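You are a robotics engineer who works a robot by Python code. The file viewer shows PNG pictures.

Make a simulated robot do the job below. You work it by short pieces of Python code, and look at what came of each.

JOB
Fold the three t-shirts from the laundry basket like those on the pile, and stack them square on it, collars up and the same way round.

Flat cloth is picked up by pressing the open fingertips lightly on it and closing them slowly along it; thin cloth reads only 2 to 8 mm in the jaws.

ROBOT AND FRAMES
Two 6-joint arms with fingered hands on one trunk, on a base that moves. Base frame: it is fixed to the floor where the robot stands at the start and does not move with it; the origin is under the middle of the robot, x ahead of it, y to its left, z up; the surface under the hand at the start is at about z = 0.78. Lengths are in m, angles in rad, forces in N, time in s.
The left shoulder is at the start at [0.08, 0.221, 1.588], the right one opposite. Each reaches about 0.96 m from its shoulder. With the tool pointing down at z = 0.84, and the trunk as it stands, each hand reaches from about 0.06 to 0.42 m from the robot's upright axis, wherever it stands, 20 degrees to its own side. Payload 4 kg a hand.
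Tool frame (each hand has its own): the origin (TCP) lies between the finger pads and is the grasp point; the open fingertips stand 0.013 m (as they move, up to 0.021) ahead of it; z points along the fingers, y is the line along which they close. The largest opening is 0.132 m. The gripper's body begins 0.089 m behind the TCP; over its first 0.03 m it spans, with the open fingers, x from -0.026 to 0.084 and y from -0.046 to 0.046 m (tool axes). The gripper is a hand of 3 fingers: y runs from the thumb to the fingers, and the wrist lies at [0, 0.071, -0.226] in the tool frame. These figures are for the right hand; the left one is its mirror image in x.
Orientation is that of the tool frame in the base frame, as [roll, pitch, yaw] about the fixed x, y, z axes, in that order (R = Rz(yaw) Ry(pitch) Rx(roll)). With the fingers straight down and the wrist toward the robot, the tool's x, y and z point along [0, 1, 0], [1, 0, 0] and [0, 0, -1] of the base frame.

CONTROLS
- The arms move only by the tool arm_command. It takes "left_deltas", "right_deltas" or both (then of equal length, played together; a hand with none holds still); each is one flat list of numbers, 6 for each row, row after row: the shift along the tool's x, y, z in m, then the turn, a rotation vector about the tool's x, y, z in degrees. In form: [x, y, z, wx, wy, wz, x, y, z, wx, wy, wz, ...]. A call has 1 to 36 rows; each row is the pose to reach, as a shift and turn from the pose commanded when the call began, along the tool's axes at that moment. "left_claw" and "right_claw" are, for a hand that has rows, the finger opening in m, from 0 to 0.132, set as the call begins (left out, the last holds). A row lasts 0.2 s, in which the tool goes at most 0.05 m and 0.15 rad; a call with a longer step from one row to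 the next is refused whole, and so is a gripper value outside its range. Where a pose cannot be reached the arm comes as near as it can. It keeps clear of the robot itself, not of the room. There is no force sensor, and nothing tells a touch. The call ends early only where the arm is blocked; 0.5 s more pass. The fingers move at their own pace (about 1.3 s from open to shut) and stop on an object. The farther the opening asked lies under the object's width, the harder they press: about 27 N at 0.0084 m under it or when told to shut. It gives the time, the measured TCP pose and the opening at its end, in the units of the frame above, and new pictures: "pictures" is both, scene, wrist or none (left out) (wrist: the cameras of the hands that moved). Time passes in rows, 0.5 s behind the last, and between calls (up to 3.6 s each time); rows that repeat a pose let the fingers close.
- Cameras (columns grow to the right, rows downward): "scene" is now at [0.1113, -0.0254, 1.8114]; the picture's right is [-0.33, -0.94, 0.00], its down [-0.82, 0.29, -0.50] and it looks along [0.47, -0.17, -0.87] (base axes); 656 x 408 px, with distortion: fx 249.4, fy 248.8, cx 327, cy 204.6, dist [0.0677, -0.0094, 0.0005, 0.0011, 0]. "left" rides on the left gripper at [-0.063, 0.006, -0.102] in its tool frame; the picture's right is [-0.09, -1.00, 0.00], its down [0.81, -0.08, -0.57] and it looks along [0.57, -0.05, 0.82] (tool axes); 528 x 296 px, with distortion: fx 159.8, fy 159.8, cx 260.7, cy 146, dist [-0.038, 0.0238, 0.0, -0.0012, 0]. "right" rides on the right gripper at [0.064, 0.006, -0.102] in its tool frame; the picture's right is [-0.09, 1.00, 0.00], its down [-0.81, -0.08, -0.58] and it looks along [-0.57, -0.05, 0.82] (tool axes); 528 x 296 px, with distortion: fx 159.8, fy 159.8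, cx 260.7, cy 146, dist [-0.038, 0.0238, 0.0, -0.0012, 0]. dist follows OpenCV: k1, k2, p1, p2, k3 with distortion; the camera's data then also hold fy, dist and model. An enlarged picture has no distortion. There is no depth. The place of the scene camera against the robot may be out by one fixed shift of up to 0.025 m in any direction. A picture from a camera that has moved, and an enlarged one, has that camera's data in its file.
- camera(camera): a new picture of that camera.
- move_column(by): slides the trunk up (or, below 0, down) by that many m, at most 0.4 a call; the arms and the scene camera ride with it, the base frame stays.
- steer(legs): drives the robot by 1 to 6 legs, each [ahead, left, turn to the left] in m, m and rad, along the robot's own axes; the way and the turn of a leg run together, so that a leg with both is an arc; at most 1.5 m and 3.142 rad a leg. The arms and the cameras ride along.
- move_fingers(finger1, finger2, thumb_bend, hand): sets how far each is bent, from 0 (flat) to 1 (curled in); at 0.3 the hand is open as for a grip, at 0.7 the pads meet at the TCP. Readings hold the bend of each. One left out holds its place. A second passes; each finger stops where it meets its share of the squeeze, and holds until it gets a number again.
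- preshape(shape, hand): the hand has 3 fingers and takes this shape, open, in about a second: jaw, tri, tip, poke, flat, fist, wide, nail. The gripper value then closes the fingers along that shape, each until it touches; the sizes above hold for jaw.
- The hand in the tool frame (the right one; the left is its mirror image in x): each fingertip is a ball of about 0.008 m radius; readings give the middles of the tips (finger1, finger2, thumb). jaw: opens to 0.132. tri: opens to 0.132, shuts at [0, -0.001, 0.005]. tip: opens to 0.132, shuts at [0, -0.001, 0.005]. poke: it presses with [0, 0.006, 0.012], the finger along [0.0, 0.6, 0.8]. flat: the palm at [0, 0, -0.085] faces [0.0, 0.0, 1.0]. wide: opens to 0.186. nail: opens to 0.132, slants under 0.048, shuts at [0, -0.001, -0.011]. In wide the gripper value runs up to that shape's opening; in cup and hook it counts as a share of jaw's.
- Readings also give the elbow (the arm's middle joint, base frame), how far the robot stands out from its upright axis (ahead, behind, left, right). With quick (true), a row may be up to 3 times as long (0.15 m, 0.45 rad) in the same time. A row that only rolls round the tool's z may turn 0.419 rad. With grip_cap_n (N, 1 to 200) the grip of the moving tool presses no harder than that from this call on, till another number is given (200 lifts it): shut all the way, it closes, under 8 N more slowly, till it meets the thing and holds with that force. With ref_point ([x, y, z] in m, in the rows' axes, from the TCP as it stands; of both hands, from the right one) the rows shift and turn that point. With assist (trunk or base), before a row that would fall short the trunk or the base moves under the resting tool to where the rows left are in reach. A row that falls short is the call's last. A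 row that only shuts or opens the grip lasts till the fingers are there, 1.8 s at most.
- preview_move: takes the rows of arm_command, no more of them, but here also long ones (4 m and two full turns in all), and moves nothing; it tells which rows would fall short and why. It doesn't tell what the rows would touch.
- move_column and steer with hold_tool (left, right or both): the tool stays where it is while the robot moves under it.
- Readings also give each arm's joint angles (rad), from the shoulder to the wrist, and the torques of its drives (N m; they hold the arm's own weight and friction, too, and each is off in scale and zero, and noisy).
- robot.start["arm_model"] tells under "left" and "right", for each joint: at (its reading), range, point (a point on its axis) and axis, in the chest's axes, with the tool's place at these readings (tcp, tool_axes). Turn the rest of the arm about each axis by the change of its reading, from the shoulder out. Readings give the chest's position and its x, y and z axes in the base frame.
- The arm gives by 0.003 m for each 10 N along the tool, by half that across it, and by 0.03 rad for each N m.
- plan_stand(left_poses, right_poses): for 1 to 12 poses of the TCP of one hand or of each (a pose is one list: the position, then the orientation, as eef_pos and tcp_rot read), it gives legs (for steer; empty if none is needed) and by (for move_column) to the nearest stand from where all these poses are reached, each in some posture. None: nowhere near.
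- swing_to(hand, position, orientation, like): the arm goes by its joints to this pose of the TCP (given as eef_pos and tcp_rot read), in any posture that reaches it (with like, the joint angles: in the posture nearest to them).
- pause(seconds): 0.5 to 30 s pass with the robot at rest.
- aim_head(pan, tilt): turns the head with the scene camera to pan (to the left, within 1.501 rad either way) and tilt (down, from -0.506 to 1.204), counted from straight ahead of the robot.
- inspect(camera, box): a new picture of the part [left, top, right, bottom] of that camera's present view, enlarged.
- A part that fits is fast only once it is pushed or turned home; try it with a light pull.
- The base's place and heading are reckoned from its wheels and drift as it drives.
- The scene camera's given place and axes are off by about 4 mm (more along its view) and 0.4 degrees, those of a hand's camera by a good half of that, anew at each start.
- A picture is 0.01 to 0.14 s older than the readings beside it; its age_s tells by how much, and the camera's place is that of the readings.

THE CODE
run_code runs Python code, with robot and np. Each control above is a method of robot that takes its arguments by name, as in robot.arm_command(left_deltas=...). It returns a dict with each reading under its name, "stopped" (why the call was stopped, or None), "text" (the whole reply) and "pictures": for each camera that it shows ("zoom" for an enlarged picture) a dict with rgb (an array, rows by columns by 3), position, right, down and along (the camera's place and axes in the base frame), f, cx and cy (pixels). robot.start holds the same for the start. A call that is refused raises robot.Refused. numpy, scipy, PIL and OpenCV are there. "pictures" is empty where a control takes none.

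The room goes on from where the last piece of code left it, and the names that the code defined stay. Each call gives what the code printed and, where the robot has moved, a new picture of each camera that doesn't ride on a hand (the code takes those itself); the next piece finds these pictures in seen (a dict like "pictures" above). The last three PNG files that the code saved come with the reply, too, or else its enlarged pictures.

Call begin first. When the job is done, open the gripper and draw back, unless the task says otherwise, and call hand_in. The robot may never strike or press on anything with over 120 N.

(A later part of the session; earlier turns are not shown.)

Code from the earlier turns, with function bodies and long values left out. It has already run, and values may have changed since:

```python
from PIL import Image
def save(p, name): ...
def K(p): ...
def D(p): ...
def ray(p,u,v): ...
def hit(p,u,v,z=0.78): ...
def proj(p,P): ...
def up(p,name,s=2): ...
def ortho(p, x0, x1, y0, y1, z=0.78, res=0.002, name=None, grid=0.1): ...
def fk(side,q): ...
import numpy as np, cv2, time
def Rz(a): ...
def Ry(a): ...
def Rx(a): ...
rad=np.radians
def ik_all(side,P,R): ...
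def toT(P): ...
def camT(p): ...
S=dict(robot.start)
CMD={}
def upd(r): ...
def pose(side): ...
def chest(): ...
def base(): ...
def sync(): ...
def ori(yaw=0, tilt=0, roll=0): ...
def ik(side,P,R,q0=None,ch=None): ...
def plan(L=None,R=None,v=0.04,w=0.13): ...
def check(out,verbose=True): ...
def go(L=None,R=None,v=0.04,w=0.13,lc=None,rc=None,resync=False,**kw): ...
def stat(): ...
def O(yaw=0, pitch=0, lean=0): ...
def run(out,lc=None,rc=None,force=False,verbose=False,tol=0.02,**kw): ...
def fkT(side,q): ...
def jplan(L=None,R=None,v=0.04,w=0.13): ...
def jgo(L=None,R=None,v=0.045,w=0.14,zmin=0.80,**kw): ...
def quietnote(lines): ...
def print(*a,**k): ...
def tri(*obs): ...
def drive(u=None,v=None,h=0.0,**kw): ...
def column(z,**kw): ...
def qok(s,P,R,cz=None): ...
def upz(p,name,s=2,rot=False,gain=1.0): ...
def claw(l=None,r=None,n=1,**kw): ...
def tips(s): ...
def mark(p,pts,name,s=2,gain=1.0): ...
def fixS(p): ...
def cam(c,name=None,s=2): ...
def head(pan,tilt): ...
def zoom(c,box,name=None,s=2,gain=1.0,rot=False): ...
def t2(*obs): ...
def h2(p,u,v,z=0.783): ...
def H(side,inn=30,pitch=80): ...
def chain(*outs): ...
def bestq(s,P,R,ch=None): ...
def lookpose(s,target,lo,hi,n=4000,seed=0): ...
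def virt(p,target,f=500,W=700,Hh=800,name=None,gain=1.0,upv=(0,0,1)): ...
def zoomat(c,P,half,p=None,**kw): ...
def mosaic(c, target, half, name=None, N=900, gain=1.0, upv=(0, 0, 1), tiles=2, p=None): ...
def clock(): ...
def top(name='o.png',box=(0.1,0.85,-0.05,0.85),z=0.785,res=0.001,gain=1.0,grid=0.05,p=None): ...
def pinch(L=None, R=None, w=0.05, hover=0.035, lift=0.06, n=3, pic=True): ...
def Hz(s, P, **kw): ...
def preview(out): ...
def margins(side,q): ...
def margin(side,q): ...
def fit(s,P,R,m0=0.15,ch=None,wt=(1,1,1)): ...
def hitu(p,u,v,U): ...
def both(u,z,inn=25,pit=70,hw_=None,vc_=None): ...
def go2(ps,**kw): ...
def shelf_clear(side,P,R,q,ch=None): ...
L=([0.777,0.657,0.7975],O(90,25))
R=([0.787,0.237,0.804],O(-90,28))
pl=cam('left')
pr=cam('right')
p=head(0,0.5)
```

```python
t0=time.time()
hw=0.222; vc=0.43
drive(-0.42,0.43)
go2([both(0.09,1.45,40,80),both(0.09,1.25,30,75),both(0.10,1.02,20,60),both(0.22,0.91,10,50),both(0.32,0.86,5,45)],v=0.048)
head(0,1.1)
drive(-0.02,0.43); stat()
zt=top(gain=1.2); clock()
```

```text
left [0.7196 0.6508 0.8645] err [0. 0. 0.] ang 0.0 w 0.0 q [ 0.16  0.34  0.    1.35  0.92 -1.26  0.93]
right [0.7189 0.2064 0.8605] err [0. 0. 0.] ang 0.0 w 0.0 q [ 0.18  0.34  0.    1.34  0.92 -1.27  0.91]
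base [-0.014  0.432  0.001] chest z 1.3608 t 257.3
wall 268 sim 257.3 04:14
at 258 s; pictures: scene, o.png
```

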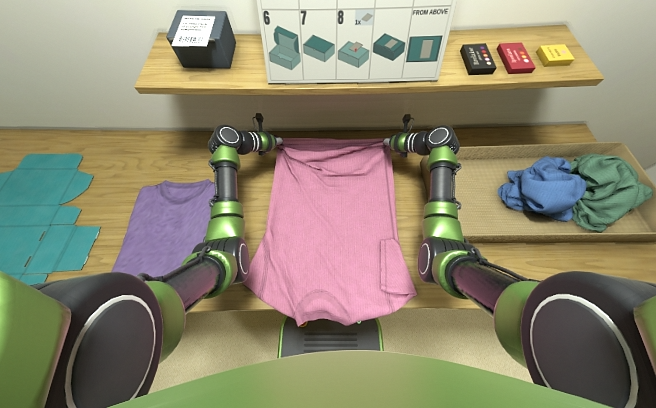

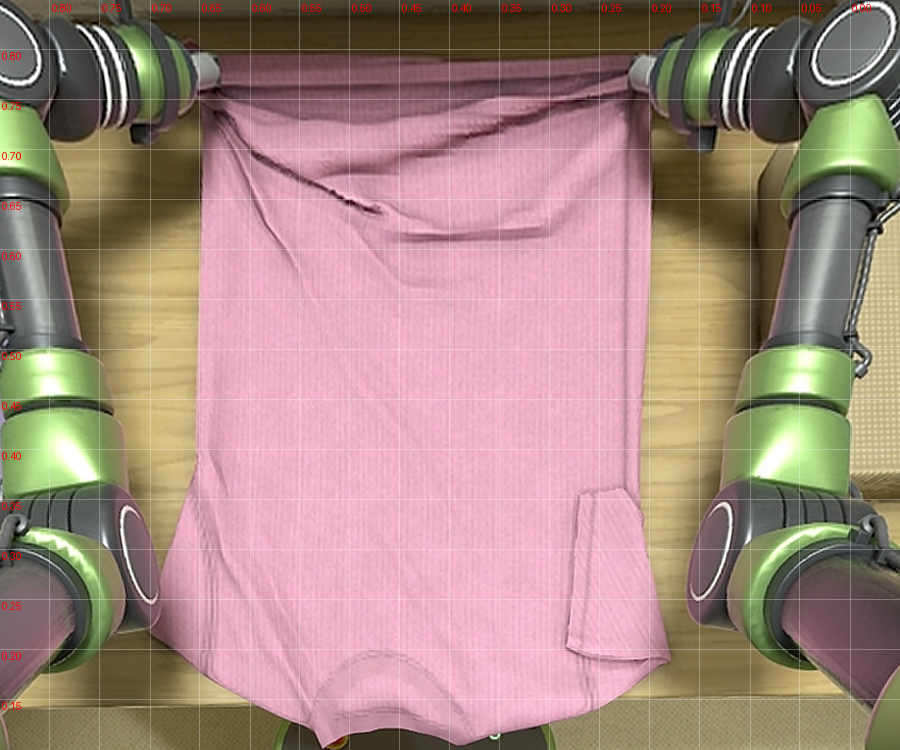

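```python
t0=time.time()
L=fit('left',[0.760,0.650,0.806],O(70,12),m0=0.08); R=fit('right',[0.760,0.208,0.806],O(-70,12),m0=0.08)
print(qok('left',*L),qok('right',*R),L[1][:,2].round(2))
go(L=[([0.755,0.651,0.83],O(85,28)),L],R=[([0.755,0.207,0.83],O(-85,28)),R],v=0.02,verbose=True)
claw(0.05,0.05,n=3)
go(L=[([0.775,0.67,0.83],O(85,28)),([0.75,0.70,0.88],O(90,40,-10)),fit('left',[0.55,0.80,0.95],H('left',20,55))],R=[([0.775,0.19,0.83],O(-85,28)),([0.75,0.17,0.88],O(-90,40,10)),fit('right',[0.55,0.06,0.96],H('right',20,55))],v=[0.02,0.03,0.045])
zt=top(gain=1.2); z1=zoom('scene',[265,118,405,188],'z1.png',gain=1.3); clock()
```

```text
(np.float64(0.34), 3, np.float64(0.021)) (np.float64(0.34), 3, np.float64(0.021)) [ 0.37  0.06 -0.93]
  left: n=6 margin 0.34 (j3, row 5) shelf 0.021 (row 5) jump 0.24 
  right: n=6 margin 0.34 (j3, row 5) shelf 0.021 (row 5) jump 0.25 
wall 143 sim 266.4 04:16
at 266 s; pictures: scene, o.png, z1.png
```

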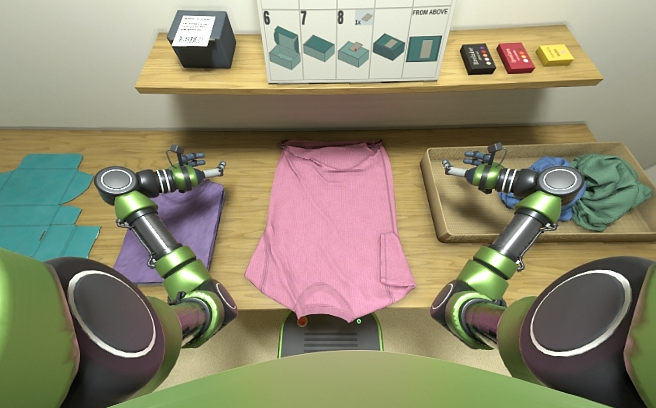

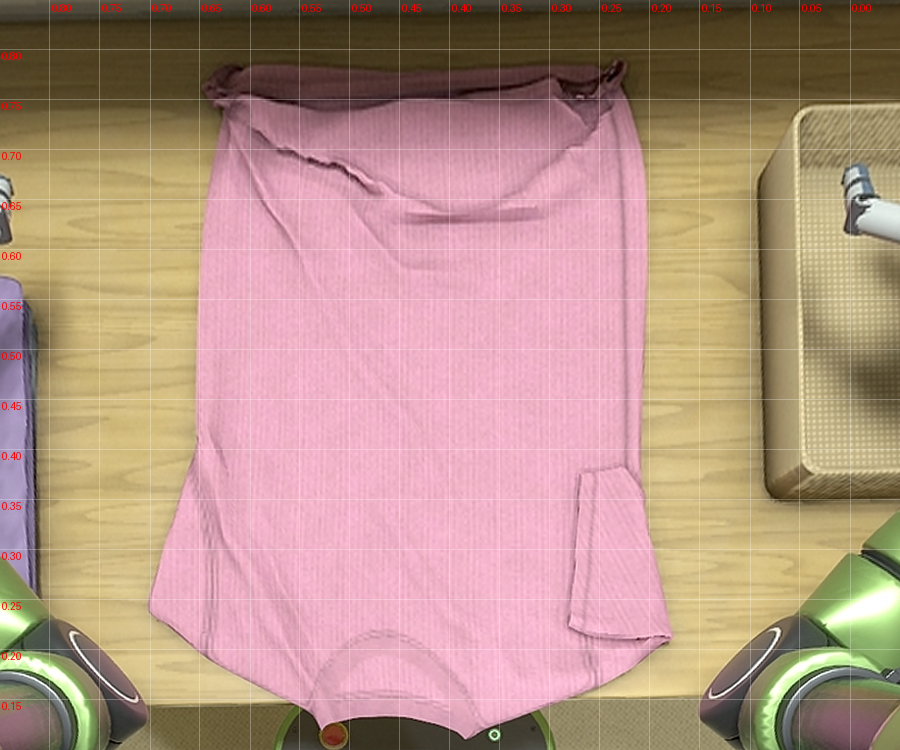

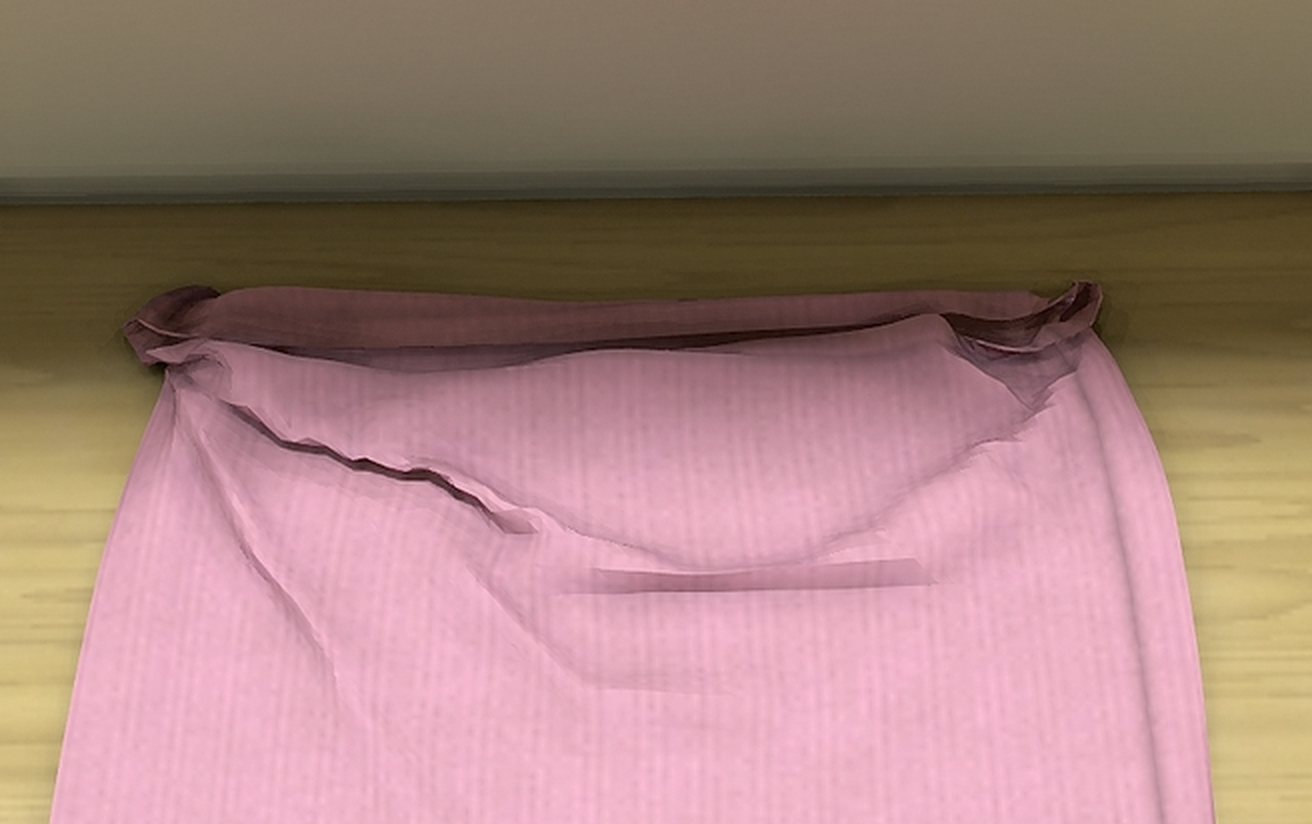

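```python
t0=time.time()
drive(0.04,0.43)
L=fit('left',[0.68,0.64,0.85],O(100,35,-5)); R=fit('right',[0.68,0.22,0.85],O(-100,35,5))
go(L=L,R=R,v=0.045,lc=0.1,rc=0.1)
pl=cam('left'); pr=cam('right')
zl=zoomat('left',[0.76,0.60,0.79],0.04,p=pl,name='z1.png',gain=1.5)
zr=zoomat('right',[0.76,0.26,0.79],0.04,p=pr,name='z2.png',gain=1.5); clock()
```

```text
wall 11 sim 270.5 04:17
at 271 s; pictures: scene, z1.png, z2.png
```

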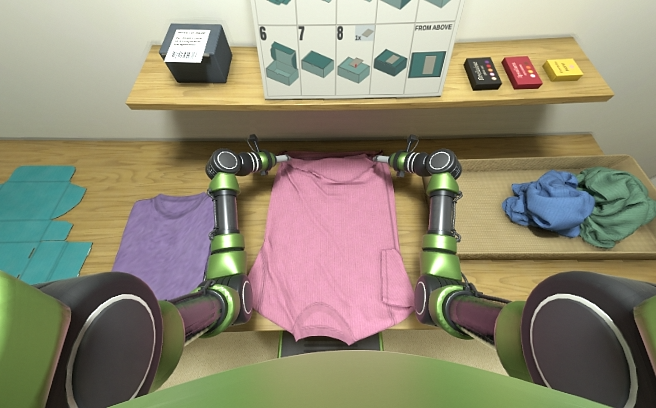

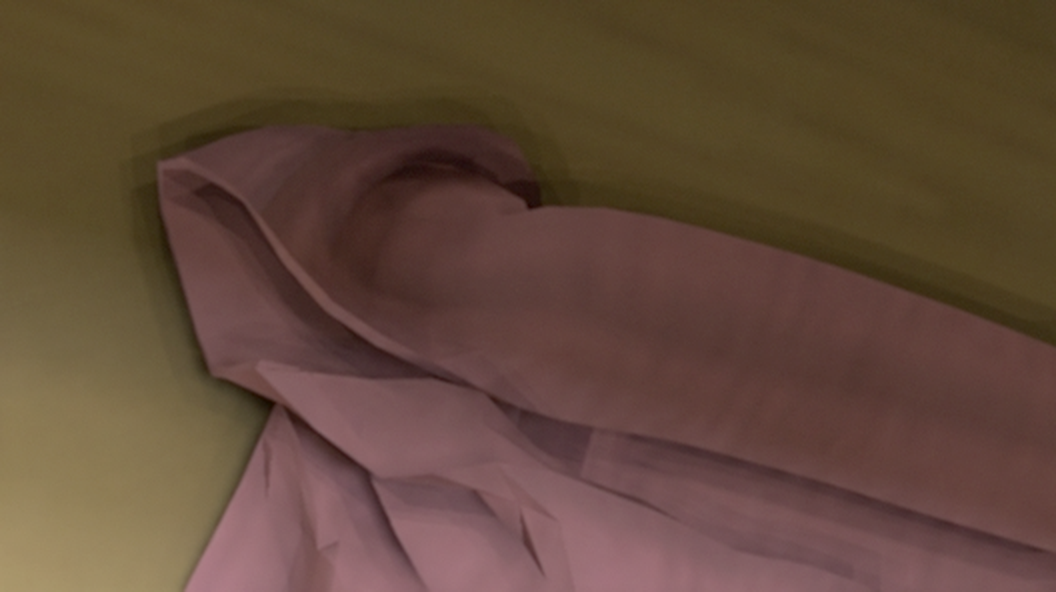

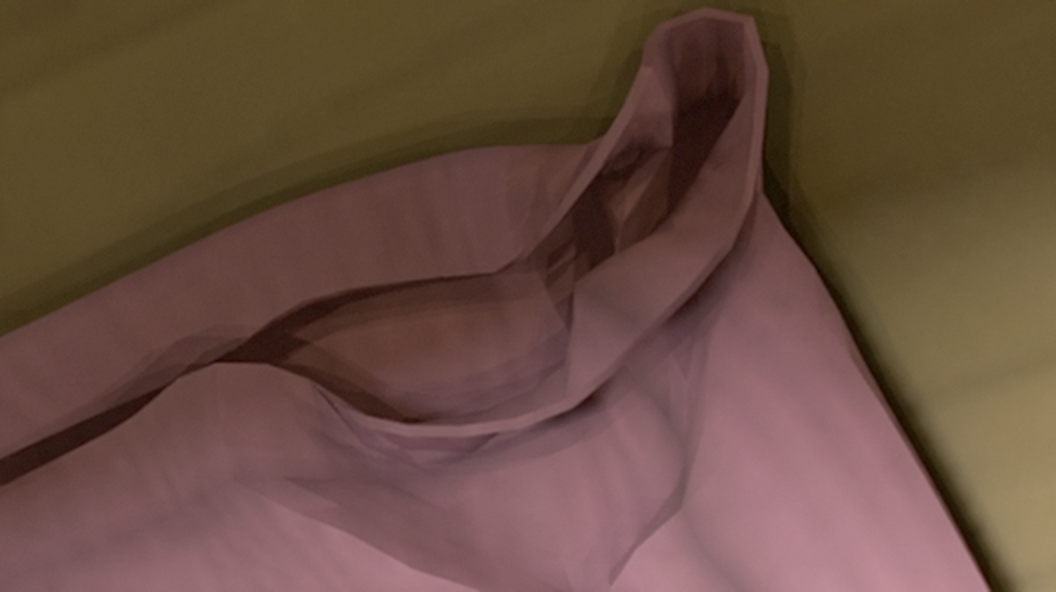

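```python
t0=time.time()
Rl=O(90,33); Rr=O(-90,33)
go(L=([0.68,0.60,0.83],Rl),R=([0.68,0.26,0.83],Rr),lc=0.0,rc=0.0,v=0.015)
go(L=[([0.70,0.60,0.803],Rl),([0.765,0.625,0.803],Rl),([0.81,0.665,0.803],Rl),([0.80,0.68,0.84],O(90,40))],R=[([0.70,0.255,0.803],Rr),([0.765,0.235,0.803],Rr),([0.81,0.20,0.803],Rr),([0.80,0.185,0.84],O(-90,40))],v=[0.015,0.015,0.015,0.03],verbose=True)
go(L=fit('left',[0.68,0.70,0.87],O(100,40,-10)),R=fit('right',[0.68,0.17,0.87],O(-100,40,10)),v=0.045,lc=0.1,rc=0.1)
z1=zoom('scene',[255,130,405,205],'z1.png',gain=1.3); clock()
```

```text
left: n=15 margin 0.73 (j5, row 0) shelf 0.011 (row 12) jump 0.15 
  right: n=15 margin 0.73 (j5, row 0) shelf 0.011 (row 12) jump 0.14 
wall 53 sim 278.1 04:18
at 278 s; pictures: scene, z1.png
```

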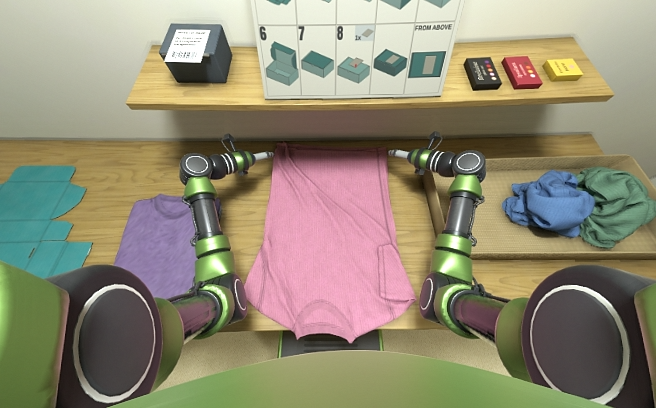

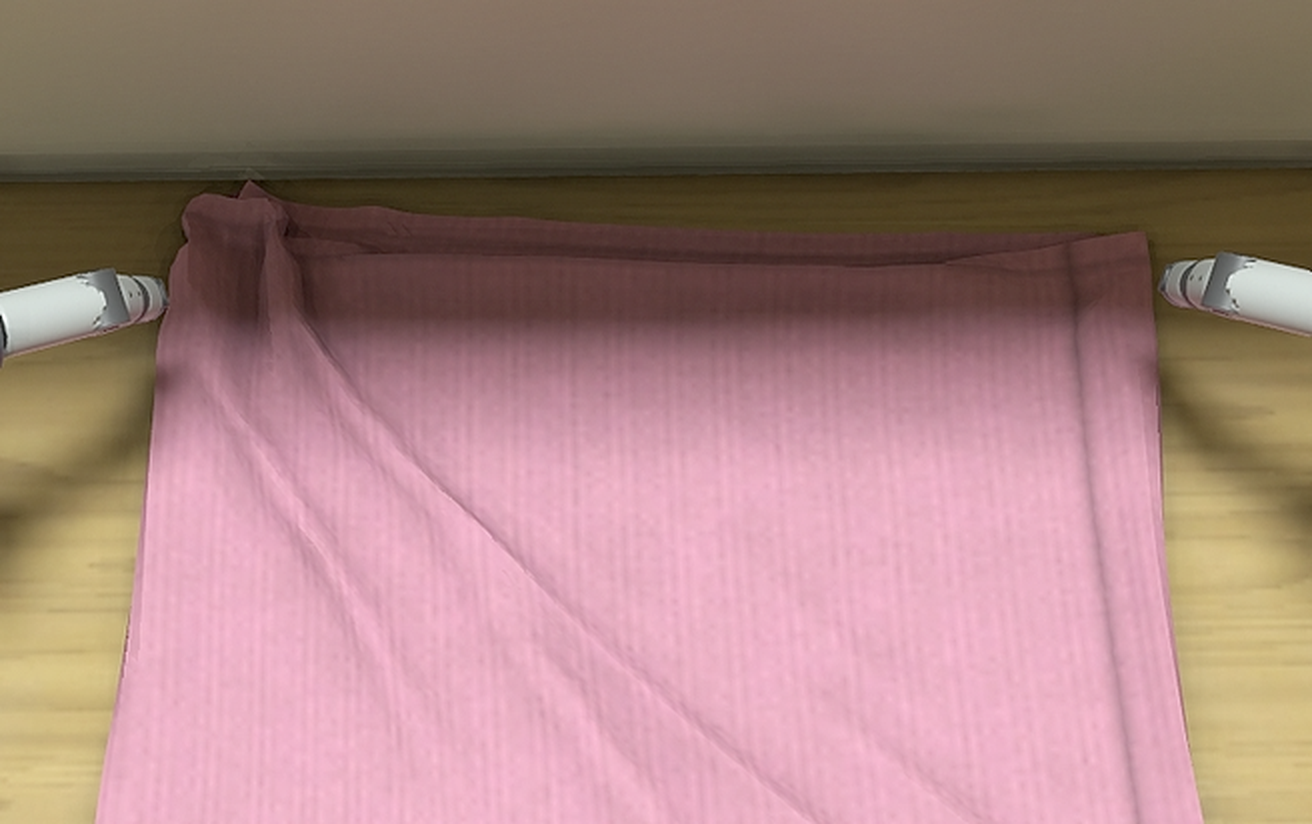

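```python
t0=time.time()
go(L=fit('left',[0.74,0.72,0.84],O(120,25,-25)),v=0.045)
pl=cam('left'); zl=zoomat('left',[0.80,0.63,0.79],0.04,p=pl,name='z1.png',gain=1.6)
zt=top(gain=1.2); clock()
```

```text
wall 8 sim 280.4 04:18
at 280 s; pictures: scene, z1.png, o.png
```

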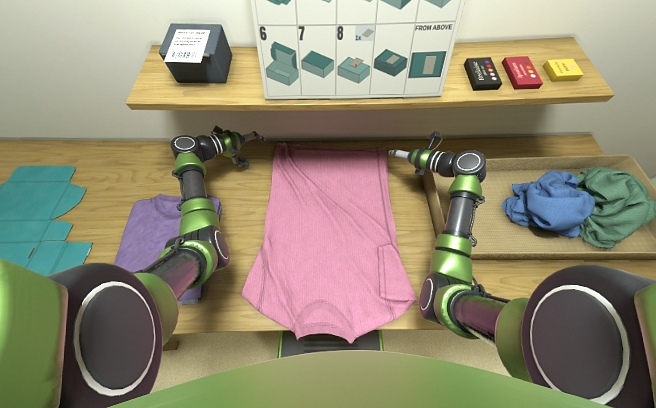

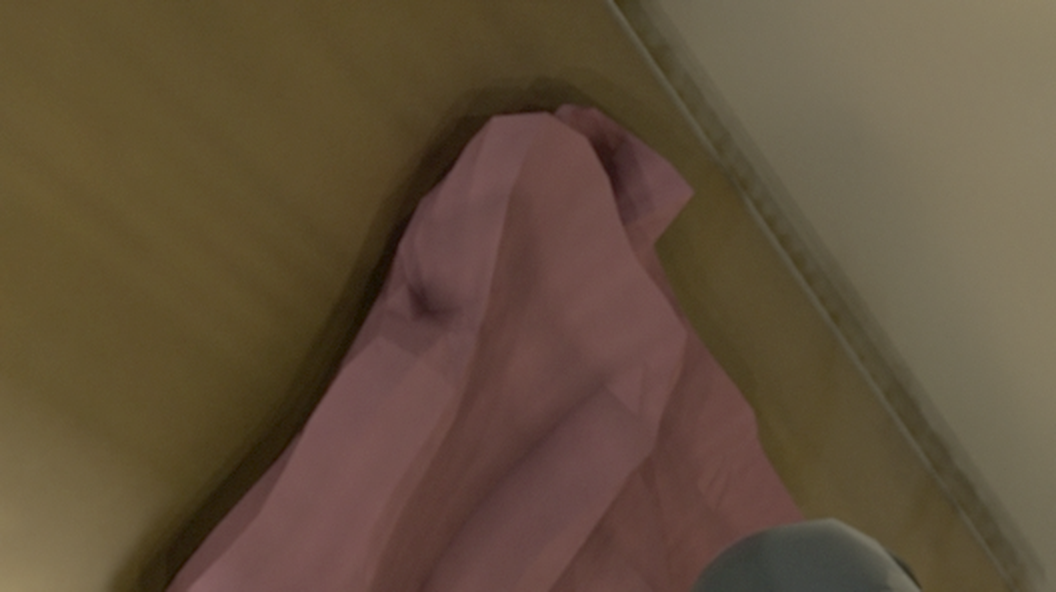

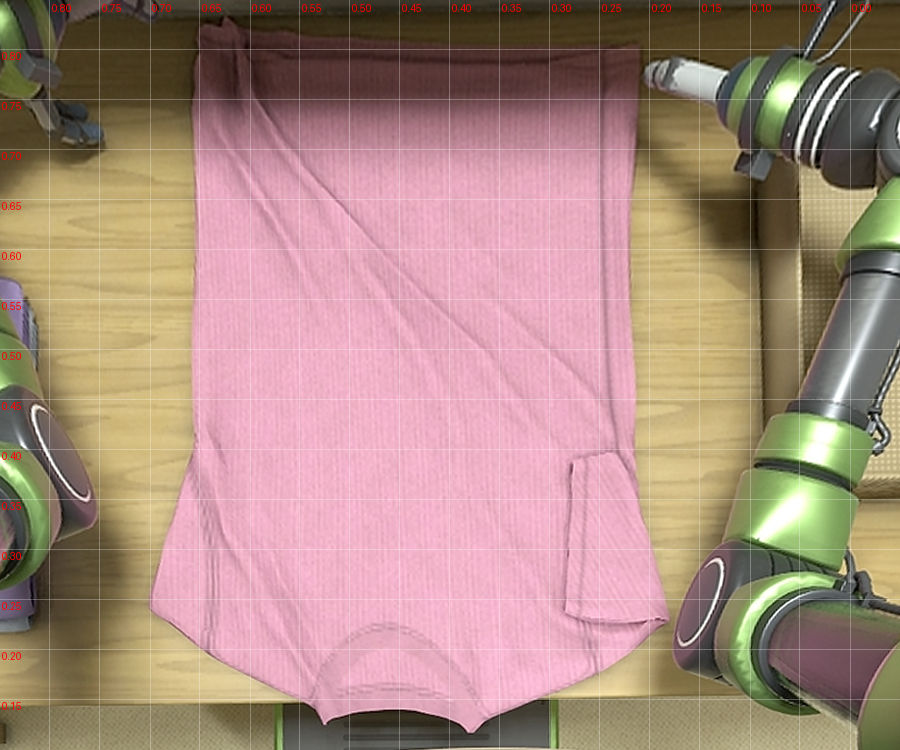

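```python
def chest_at(u,v,h,cz): return (np.array([u,v,cz])+Rz(h)@[0.005,0,0],Rz(h))
def arm_spheres(s,P,R,q,ch):
    c0,C=ch; _,_,pts=fk(s,q); pts=pts@C.T+c0; sg=-1 if s=='left' else 1; out=[]
    for t in (0.35,0.7): out.append((pts[1]*(1-t)+pts[3]*t,0.055))
    out+=[(pts[3],0.08),(pts[4],0.06),((pts[4]+pts[5])/2,0.045),(pts[5],0.06),(pts[6],0.048),(P+R@[0,0,-0.11],0.05),(P+R@[sg*0.07,0,-0.11],0.025),(P+R@[0,0,-0.04],0.04)]
    return out
def score(keys,ch):
    # keys: list of (Lpose,Rpose) ; returns joint margin, room clearance, arm-arm clearance
    jm=9; sc=9; aa=9
    for kp in keys:
        sp=[]
        for s,t in zip(('left','right'),kp):
            if t is None: continue
            P,R=np.array(t[0],float),t[1]; q,m=bestq(s,P,R,ch)
            if q is None: return -9,-9,-9
            jm=min(jm,m,q[3]-0.3,abs(q[5])-0.25); sc=min(sc,shelf_clear(s,P,R,q,ch)); sp.append(arm_spheres(s,P,R,q,ch))
        if len(sp)==2:
            A=np.array([c for c,_ in sp[0]]);B=np.array([c for c,_ in sp[1]]);ra=np.array([r for _,r in sp[0]]);rb=np.array([r for _,r in sp[1]])
            aa=min(aa,(np.linalg.norm(A[:,None]-B[None],axis=2)-ra[:,None]-rb[None]).min())
    return jm,sc,aa
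def stands(keys,us,vs,hs,czs,n=6):
    res=[]
    for u in us:
        for v in vs:
            for h in hs:
                for cz in czs:
                    jm,sc,aa=score(keys,chest_at(u,v,rad(h),cz)); res.append((min(jm,sc*12,aa*5),u,v,h,cz,jm,sc,aa))
    res.sort(key=lambda t:-t[0])
    for r_ in res[:n]: print(np.round(r_,3))
    return res
def arc(side,g,vf,du,pitch,lean,k=1.1,hmin=0.06,n=8,z0=0.7945,z1=0.803,yaw=90,short=0.004):
    # g=(u,v) grip after closing; vf fold line; returns poses along the fold
    d=g[1]-vf; sgn=np.sign(d); Hh=max(hmin,k*abs(d)); out=[]
    yw=yaw if side=='left' else -yaw
    for i in range(1,n+1):
        th=np.pi*i/n; s=np.sin(th); t=i/n
        out.append((np.array([g[0]+du*min(1,s*1.5),vf+d*np.cos(th)+sgn*short*t,z0+(z1-z0)*t+Hh*s]),O(yw,pitch[0]+(pitch[1]-pitch[0])*s,sgn*lean*s)))
    return out
cl=lambda u:0.45-0.025*(u-0.15)
gN=(0.268,0.662); gF=(0.762,0.626)
aN=arc('left',gN,cl(gN[0])+0.135,-0.005,(0,0),10); aF=arc('right',gF,cl(gF[0])+0.135,0.008,(15,28),20)
keys=[(([gN[0],gN[1]+0.018,0.794],O(90)),([gF[0],gF[1]+0.018,0.796],O(-90,15)))]+list(zip(aN,aF))[1::2]
res=stands(keys,[0.0,0.05,0.1],[0.45,0.5,0.55,0.6,0.65],[0,15,30],[1.28,1.33,1.38,1.43])
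```

```text
[2.26e-01 0.00e+00 5.00e-01 3.00e+01 1.43e+00 3.26e-01 1.90e-02 6.20e-02]
[ 0.226  0.     0.55  15.     1.38   0.254  0.019  0.046]
[2.26e-01 5.00e-02 4.50e-01 3.00e+01 1.43e+00 2.77e-01 1.90e-02 9.70e-02]
[2.26e-01 5.00e-02 5.00e-01 3.00e+01 1.43e+00 3.80e-01 1.90e-02 6.10e-02]
[ 0.226  0.05   0.55  15.     1.43   0.391  0.019  0.056]
[2.26e-01 1.00e-01 4.50e-01 3.00e+01 1.43e+00 2.68e-01 1.90e-02 1.02e-01]
at 280 s; pictures: none, as the robot has not moved
```

```python
t0=time.time()
np.set_printoptions(suppress=True,linewidth=160)
def drive(u=None,v=None,h=0.0,**kw):
    b=base(); d=np.array([0 if u is None else u-b[0],0 if v is None else v-b[1],0]); legs=[]
    turn=abs(h-b[2])>0.015
    if turn and abs(h)<abs(b[2]):
        legs.append([0,0,float(h-b[2])]); l=Rz(-h)@d
        if np.linalg.norm(l)>0.004: legs.append([float(l[0]),float(l[1]),0.0])
    else:
        l=Rz(-b[2])@d
        if np.linalg.norm(l)>0.004: legs.append([float(l[0]),float(l[1]),0.0])
        if turn: legs.append([0,0,float(h-b[2])])
    if not legs: return
    r=upd(robot.steer(legs=legs,**kw)); sync()
    if r['stopped']: print('STEER STOPPED',r['stopped'])
    return r
def park(dz=0.0,**kw):
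    c0,C=chest(); z=max(0.97,c0[2]-0.42)+dz
    def one(s):
        sg=1 if s=='left' else -1; P=c0+C@[0.40,sg*0.50,0]; P[2]=z
        return fit(s,P,C@H(s,5,50))
    return jgo(L=one('left'),R=one('right'),v=0.048,w=0.145,**kw)
go(L=fit('left',[0.55,0.76,0.94],H('left',10,50)),R=fit('right',[0.55,0.13,0.95],H('right',10,50)),v=0.045)
park(); column(1.43); drive(0.05,0.55,rad(15)); stat()
p=head(-0.25,1.1); zt=top(gain=1.2,p=p); clock()
```

```text
left [0.3178 1.1365 1.0416] err [0. 0. 0.] ang 0.0 w 0.1008 q [ 1.17 -0.12  0.    2.13  1.18 -1.86  0.67]
right [0.5638 0.1697 1.0418] err [0. 0. 0.] ang 0.0 w 0.1011 q [ 1.19 -0.13  0.    2.14  1.18 -1.88  0.66]
base [0.048 0.545 0.26 ] chest z 1.4303 t 289.3
wall 18 sim 290.5 04:20
at 291 s; pictures: scene, o.png
```

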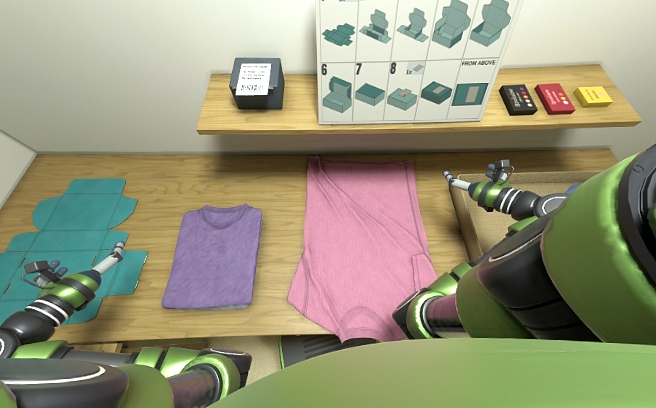

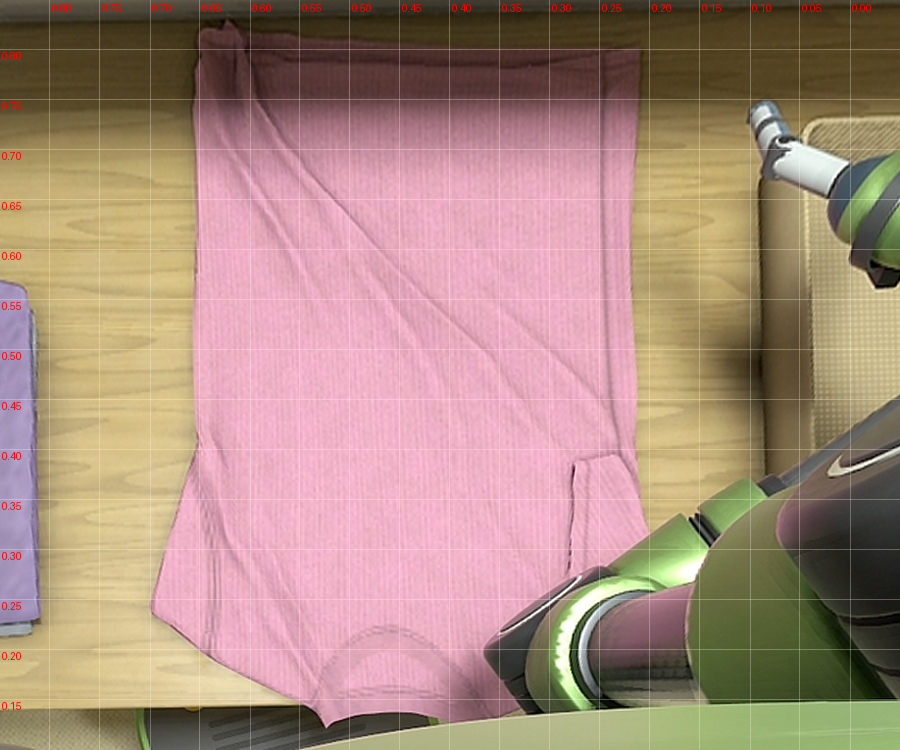

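```python
t0=time.time()
def pinch2(L=None,R=None,w=0.036,hover=0.025,lift=0.02):
    # each: (grip xyz after closing, Rmat, outward unit xy); the inner digit stays put while closing
    T={'left':L,'right':R}; T={s:t for s,t in T.items() if t is not None}
    def at(s,f,dz):
        g,Rm,o=T[s][:3]; k=T[s][3] if len(T[s])>3 else 1.0
        return (np.array(g,float)+np.r_[np.array(o,float)*w/2*f*k,dz],Rm)
    kw=lambda fn:{('L' if s=='left' else 'R'):fn(s) for s in T}
    cw=lambda x:{('lc' if s=='left' else 'rc'):x for s in T}
    go(**kw(lambda s:[at(s,1,hover),at(s,1,0.008),at(s,1,0)]),v=[0.045,0.012,0.004],**cw(w))
    for s in T: print(s,'down',(pose(s)[0]-CMD[s][0]).round(4),S[s+'_width'])
    run({s:[at(s,f,0) for f in (0.85,0.6,0.35,0.1,0,0,0)] for s in T},**cw(0.0))
    for s in T: print(s,'shut',S[s+'_width'],S[s+'_bend'])
    if lift:
        go(**kw(lambda s:at(s,0,lift)),v=0.01)
        for s in T: print(s,'up',S[s+'_width'],S[s+'_bend'])
def hands(gain=1.4,name='h.png',box=(150,60,378,200)):
    ims=[]
    for s in('left','right'):
        z=zoom(s,box); ims.append(np.clip(255*(z['rgb']/255.)**(1/gain),0,255).astype(np.uint8))
    im=Image.fromarray(np.hstack(ims)); im.resize((int(im.width*1.3),int(im.height*1.3)),Image.LANCZOS).save(name)
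gN=(0.266,0.666); gF=(0.755,0.630)
jgo(L=([gN[0],gN[1]+0.02,0.88],O(90,5)),R=fit('right',[0.56,0.55,0.92],O(-90,35)),lc=0.036,rc=0.036)
go(R=[([0.70,0.63,0.84],O(-90,25)),([gF[0],gF[1]+0.018,0.815],O(-90,10))],v=0.045,verbose=True)
pinch2(L=([*gN,0.7945],O(90,0,-3),(0,1)),R=([*gF,0.7945],O(-90,8,-3),(0,1)),hover=0.018,lift=0.018)
hands(); clock()
```

```text
right: n=7 margin 0.43 (j2, row 0) shelf 0.011 (row 4) jump 0.29 
left down [-0.001   0.0015  0.0008] 0.0364
right down [0.0008 0.0017 0.001 ] 0.0351
left shut 0.0001 [0.69, 0.69, 0.68]
right shut 0.0 [0.72, 0.71, 0.7]
left up 0.0016 [0.71, 0.71, 0.67]
right up 0.0 [0.72, 0.71, 0.7]
wall 78 sim 301.7 04:21
at 302 s; pictures: scene, h.png
```

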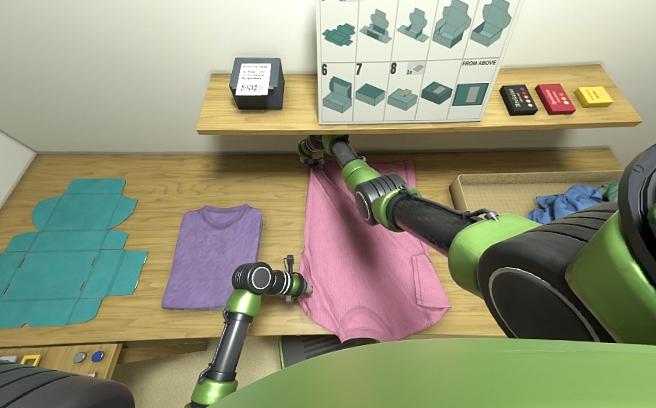

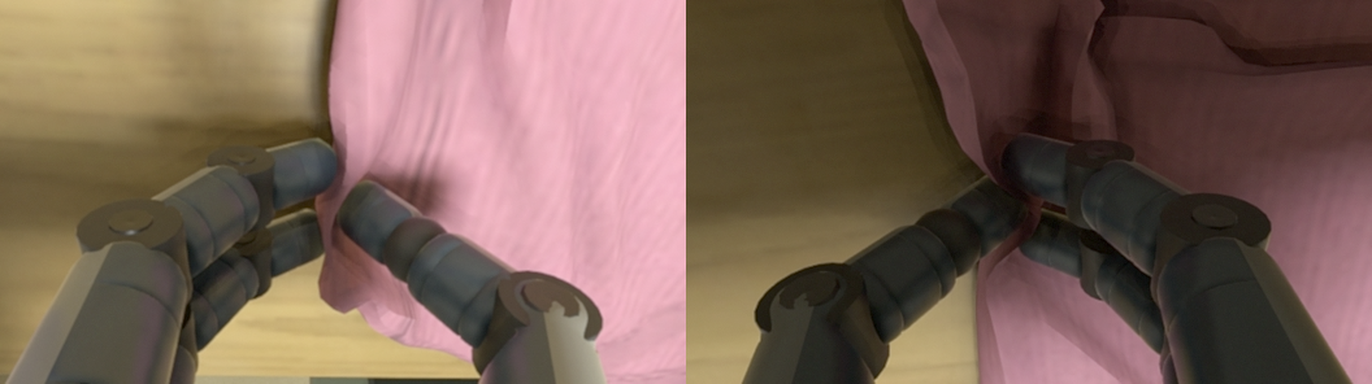

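```python
t0=time.time()
aN=arc('left',gN,cl(gN[0])+0.135,-0.005,(0,0),12,z1=0.802); aF=arc('right',gF,cl(gF[0])+0.135,0.010,(14,28),20,hmin=0.065,z1=0.804)
go(L=aN[:4],R=aF[:4],v=0.02,verbose=True)
p=cam('scene'); up(p,'s.png')
go(L=aN[4:],R=aF[4:],v=0.02,verbose=True)
zt=top(gain=1.2); hands(); clock()
```

```text
left: n=9 margin 0.36 (j3, row 6) shelf 0.124 (row 0) jump 0.10 
  right: n=9 margin 0.77 (j3, row 0) shelf 0.017 (row 0) jump 0.09 
  left: n=8 margin 0.41 (j3, row 0) shelf 0.107 (row 7) jump 0.07 
  right: n=8 margin 0.84 (j5, row 7) shelf 0.024 (row 7) jump 0.07 
wall 107 sim 307.0 04:23
at 307 s; pictures: scene, s.png, o.png, h.png
```

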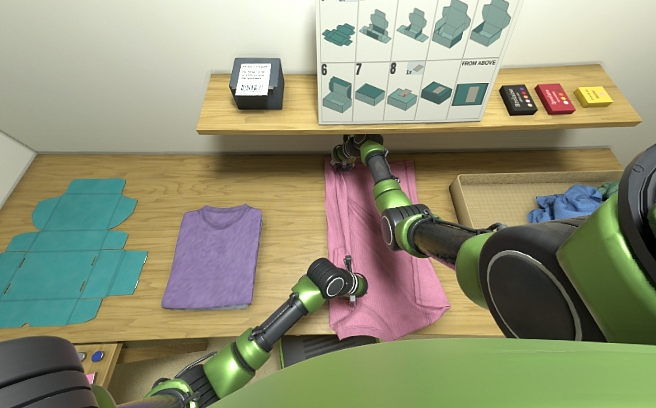

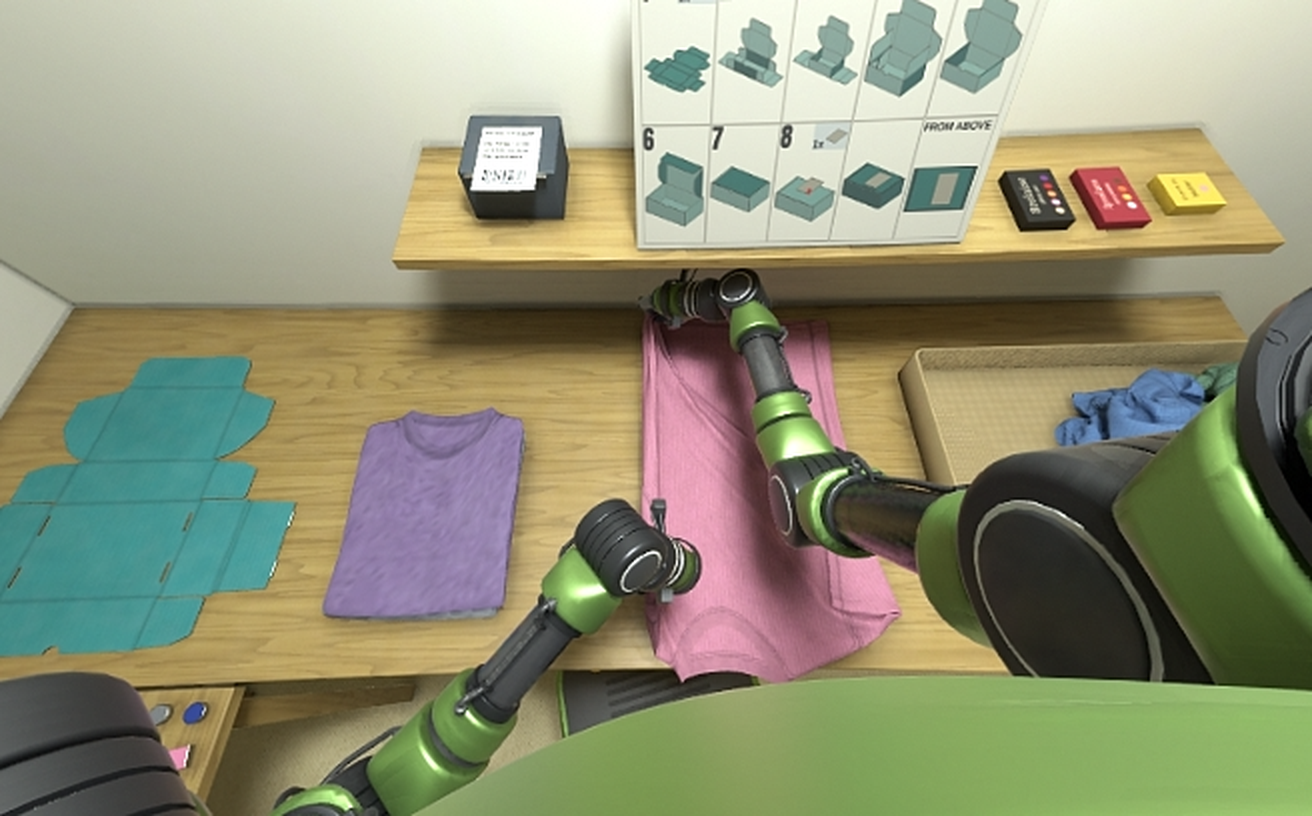

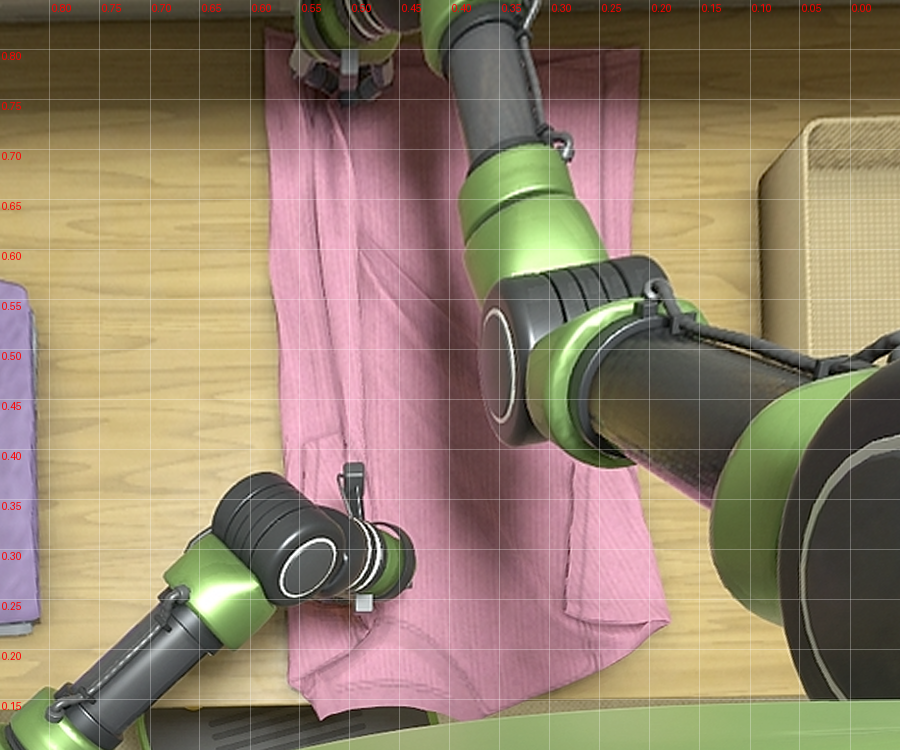

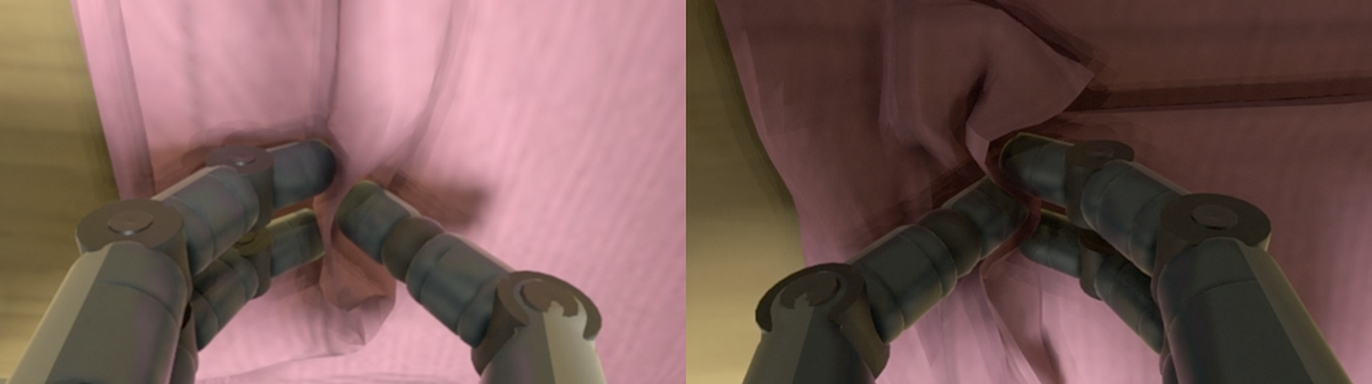

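```python
t0=time.time()
def arc(side,g,vf,du,pitch,lean,k=0.72,n=8,z0=0.797,z1=0.802,yaw=90,short=0.004):
    # g=(u, v of the pinched material point); pinch height stays under k*d above the table
    d=g[1]-vf; sgn=np.sign(d); out=[]; yw=yaw if side=='left' else -yaw
    top_=0.787+k*abs(d)
    for i in range(1,n+1):
        th=np.pi*i/n; s=np.sin(th); t=i/n; zb=z0+(z1-z0)*t
        out.append((np.array([g[0]+du*min(1,s*1.5),vf+d*np.cos(th)+sgn*short*t,zb+(top_-zb)*s]),O(yw,pitch[0]+(pitch[1]-pitch[0])*s,sgn*lean*s)))
    return out
aN=arc('left',(0.264,0.668),0.583,-0.004,(0,0),12); aF=arc('right',(0.760,0.648),0.570,0.008,(14,26),15,z1=0.804)
go(L=aN[6::-1],R=aF[6::-1],v=0.03)
zt=top('o1.png',gain=1.2)
go(L=aN[1:],R=aF[1:],v=0.025)
zt=top(gain=1.2); hands(); clock()
```

```text
wall 134 sim 312.7 04:26
at 313 s; pictures: scene, o1.png, o.png, h.png
```

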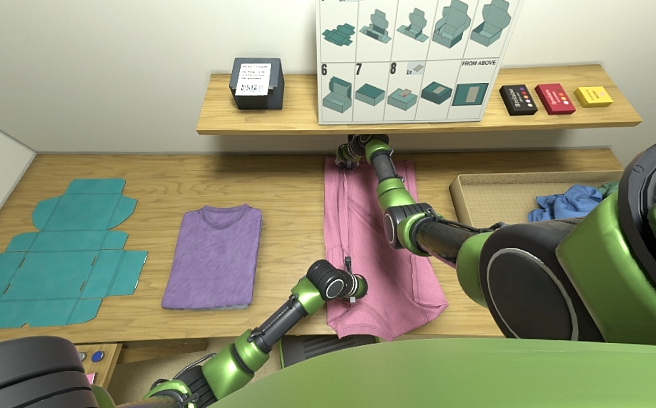

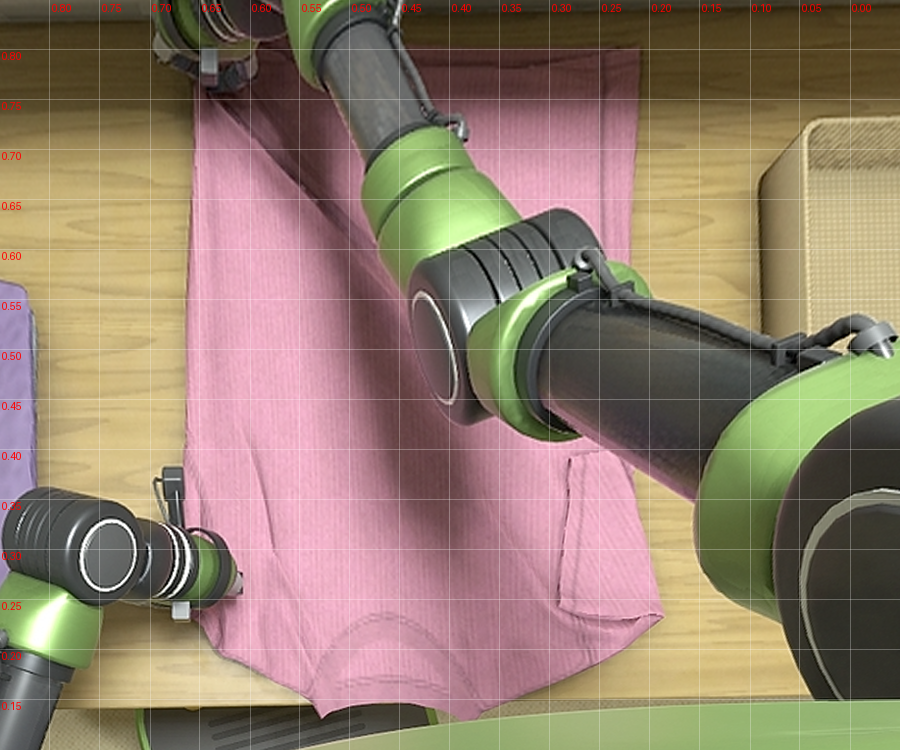

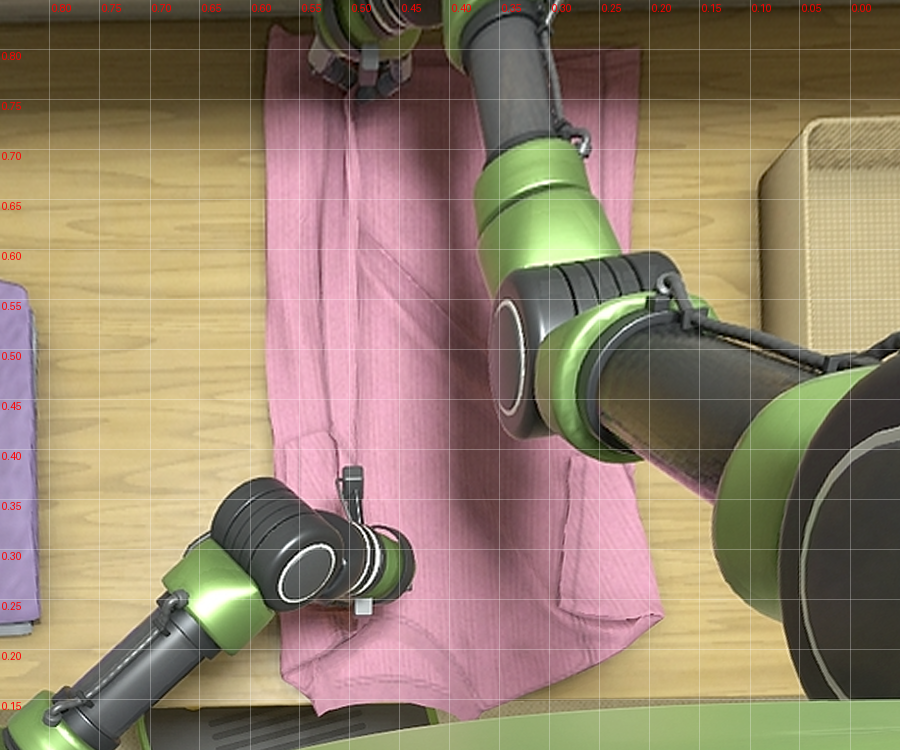

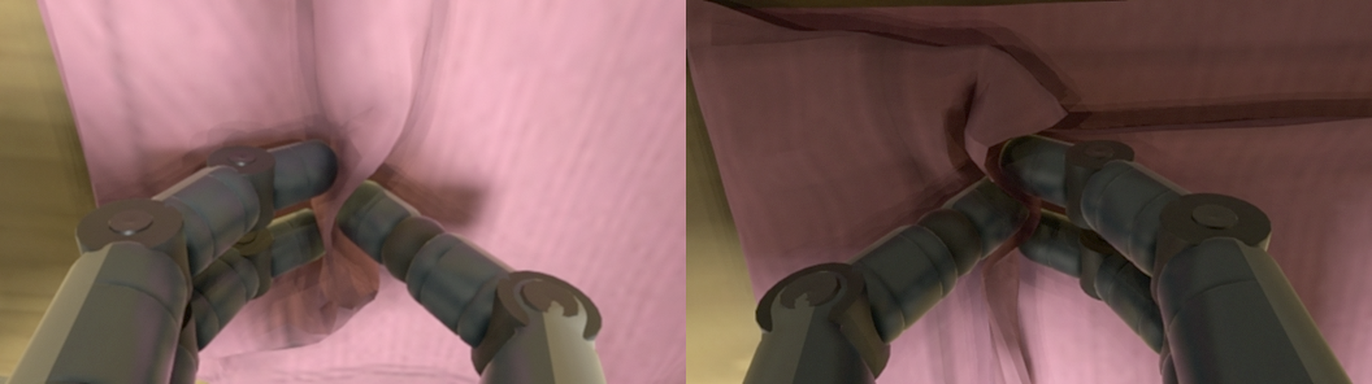

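```python
t0=time.time()
N=[([0.260,0.53,0.825],O(90,0,5)),([0.260,0.59,0.835],O(90,0,0)),([0.261,0.642,0.812],O(90,0,-5)),([0.261,0.61,0.822],O(90,0,0)),([0.261,0.575,0.820],O(90,0,5)),([0.262,0.549,0.802],O(90,0,0))]
F=[([0.766,0.50,0.82],O(-90,22,8)),([0.766,0.52,0.83],O(-90,24,10)),([0.766,0.53,0.835],O(-90,24,10)),([0.766,0.51,0.83],O(-90,24,10)),([0.766,0.485,0.82],O(-90,22,8)),([0.764,0.468,0.804],O(-90,14,0))]
go(L=N,R=F,v=0.025)
zt=top(gain=1.2); clock()
```

```text
wall 75 sim 316.5 04:27
at 317 s; pictures: scene, o.png
```

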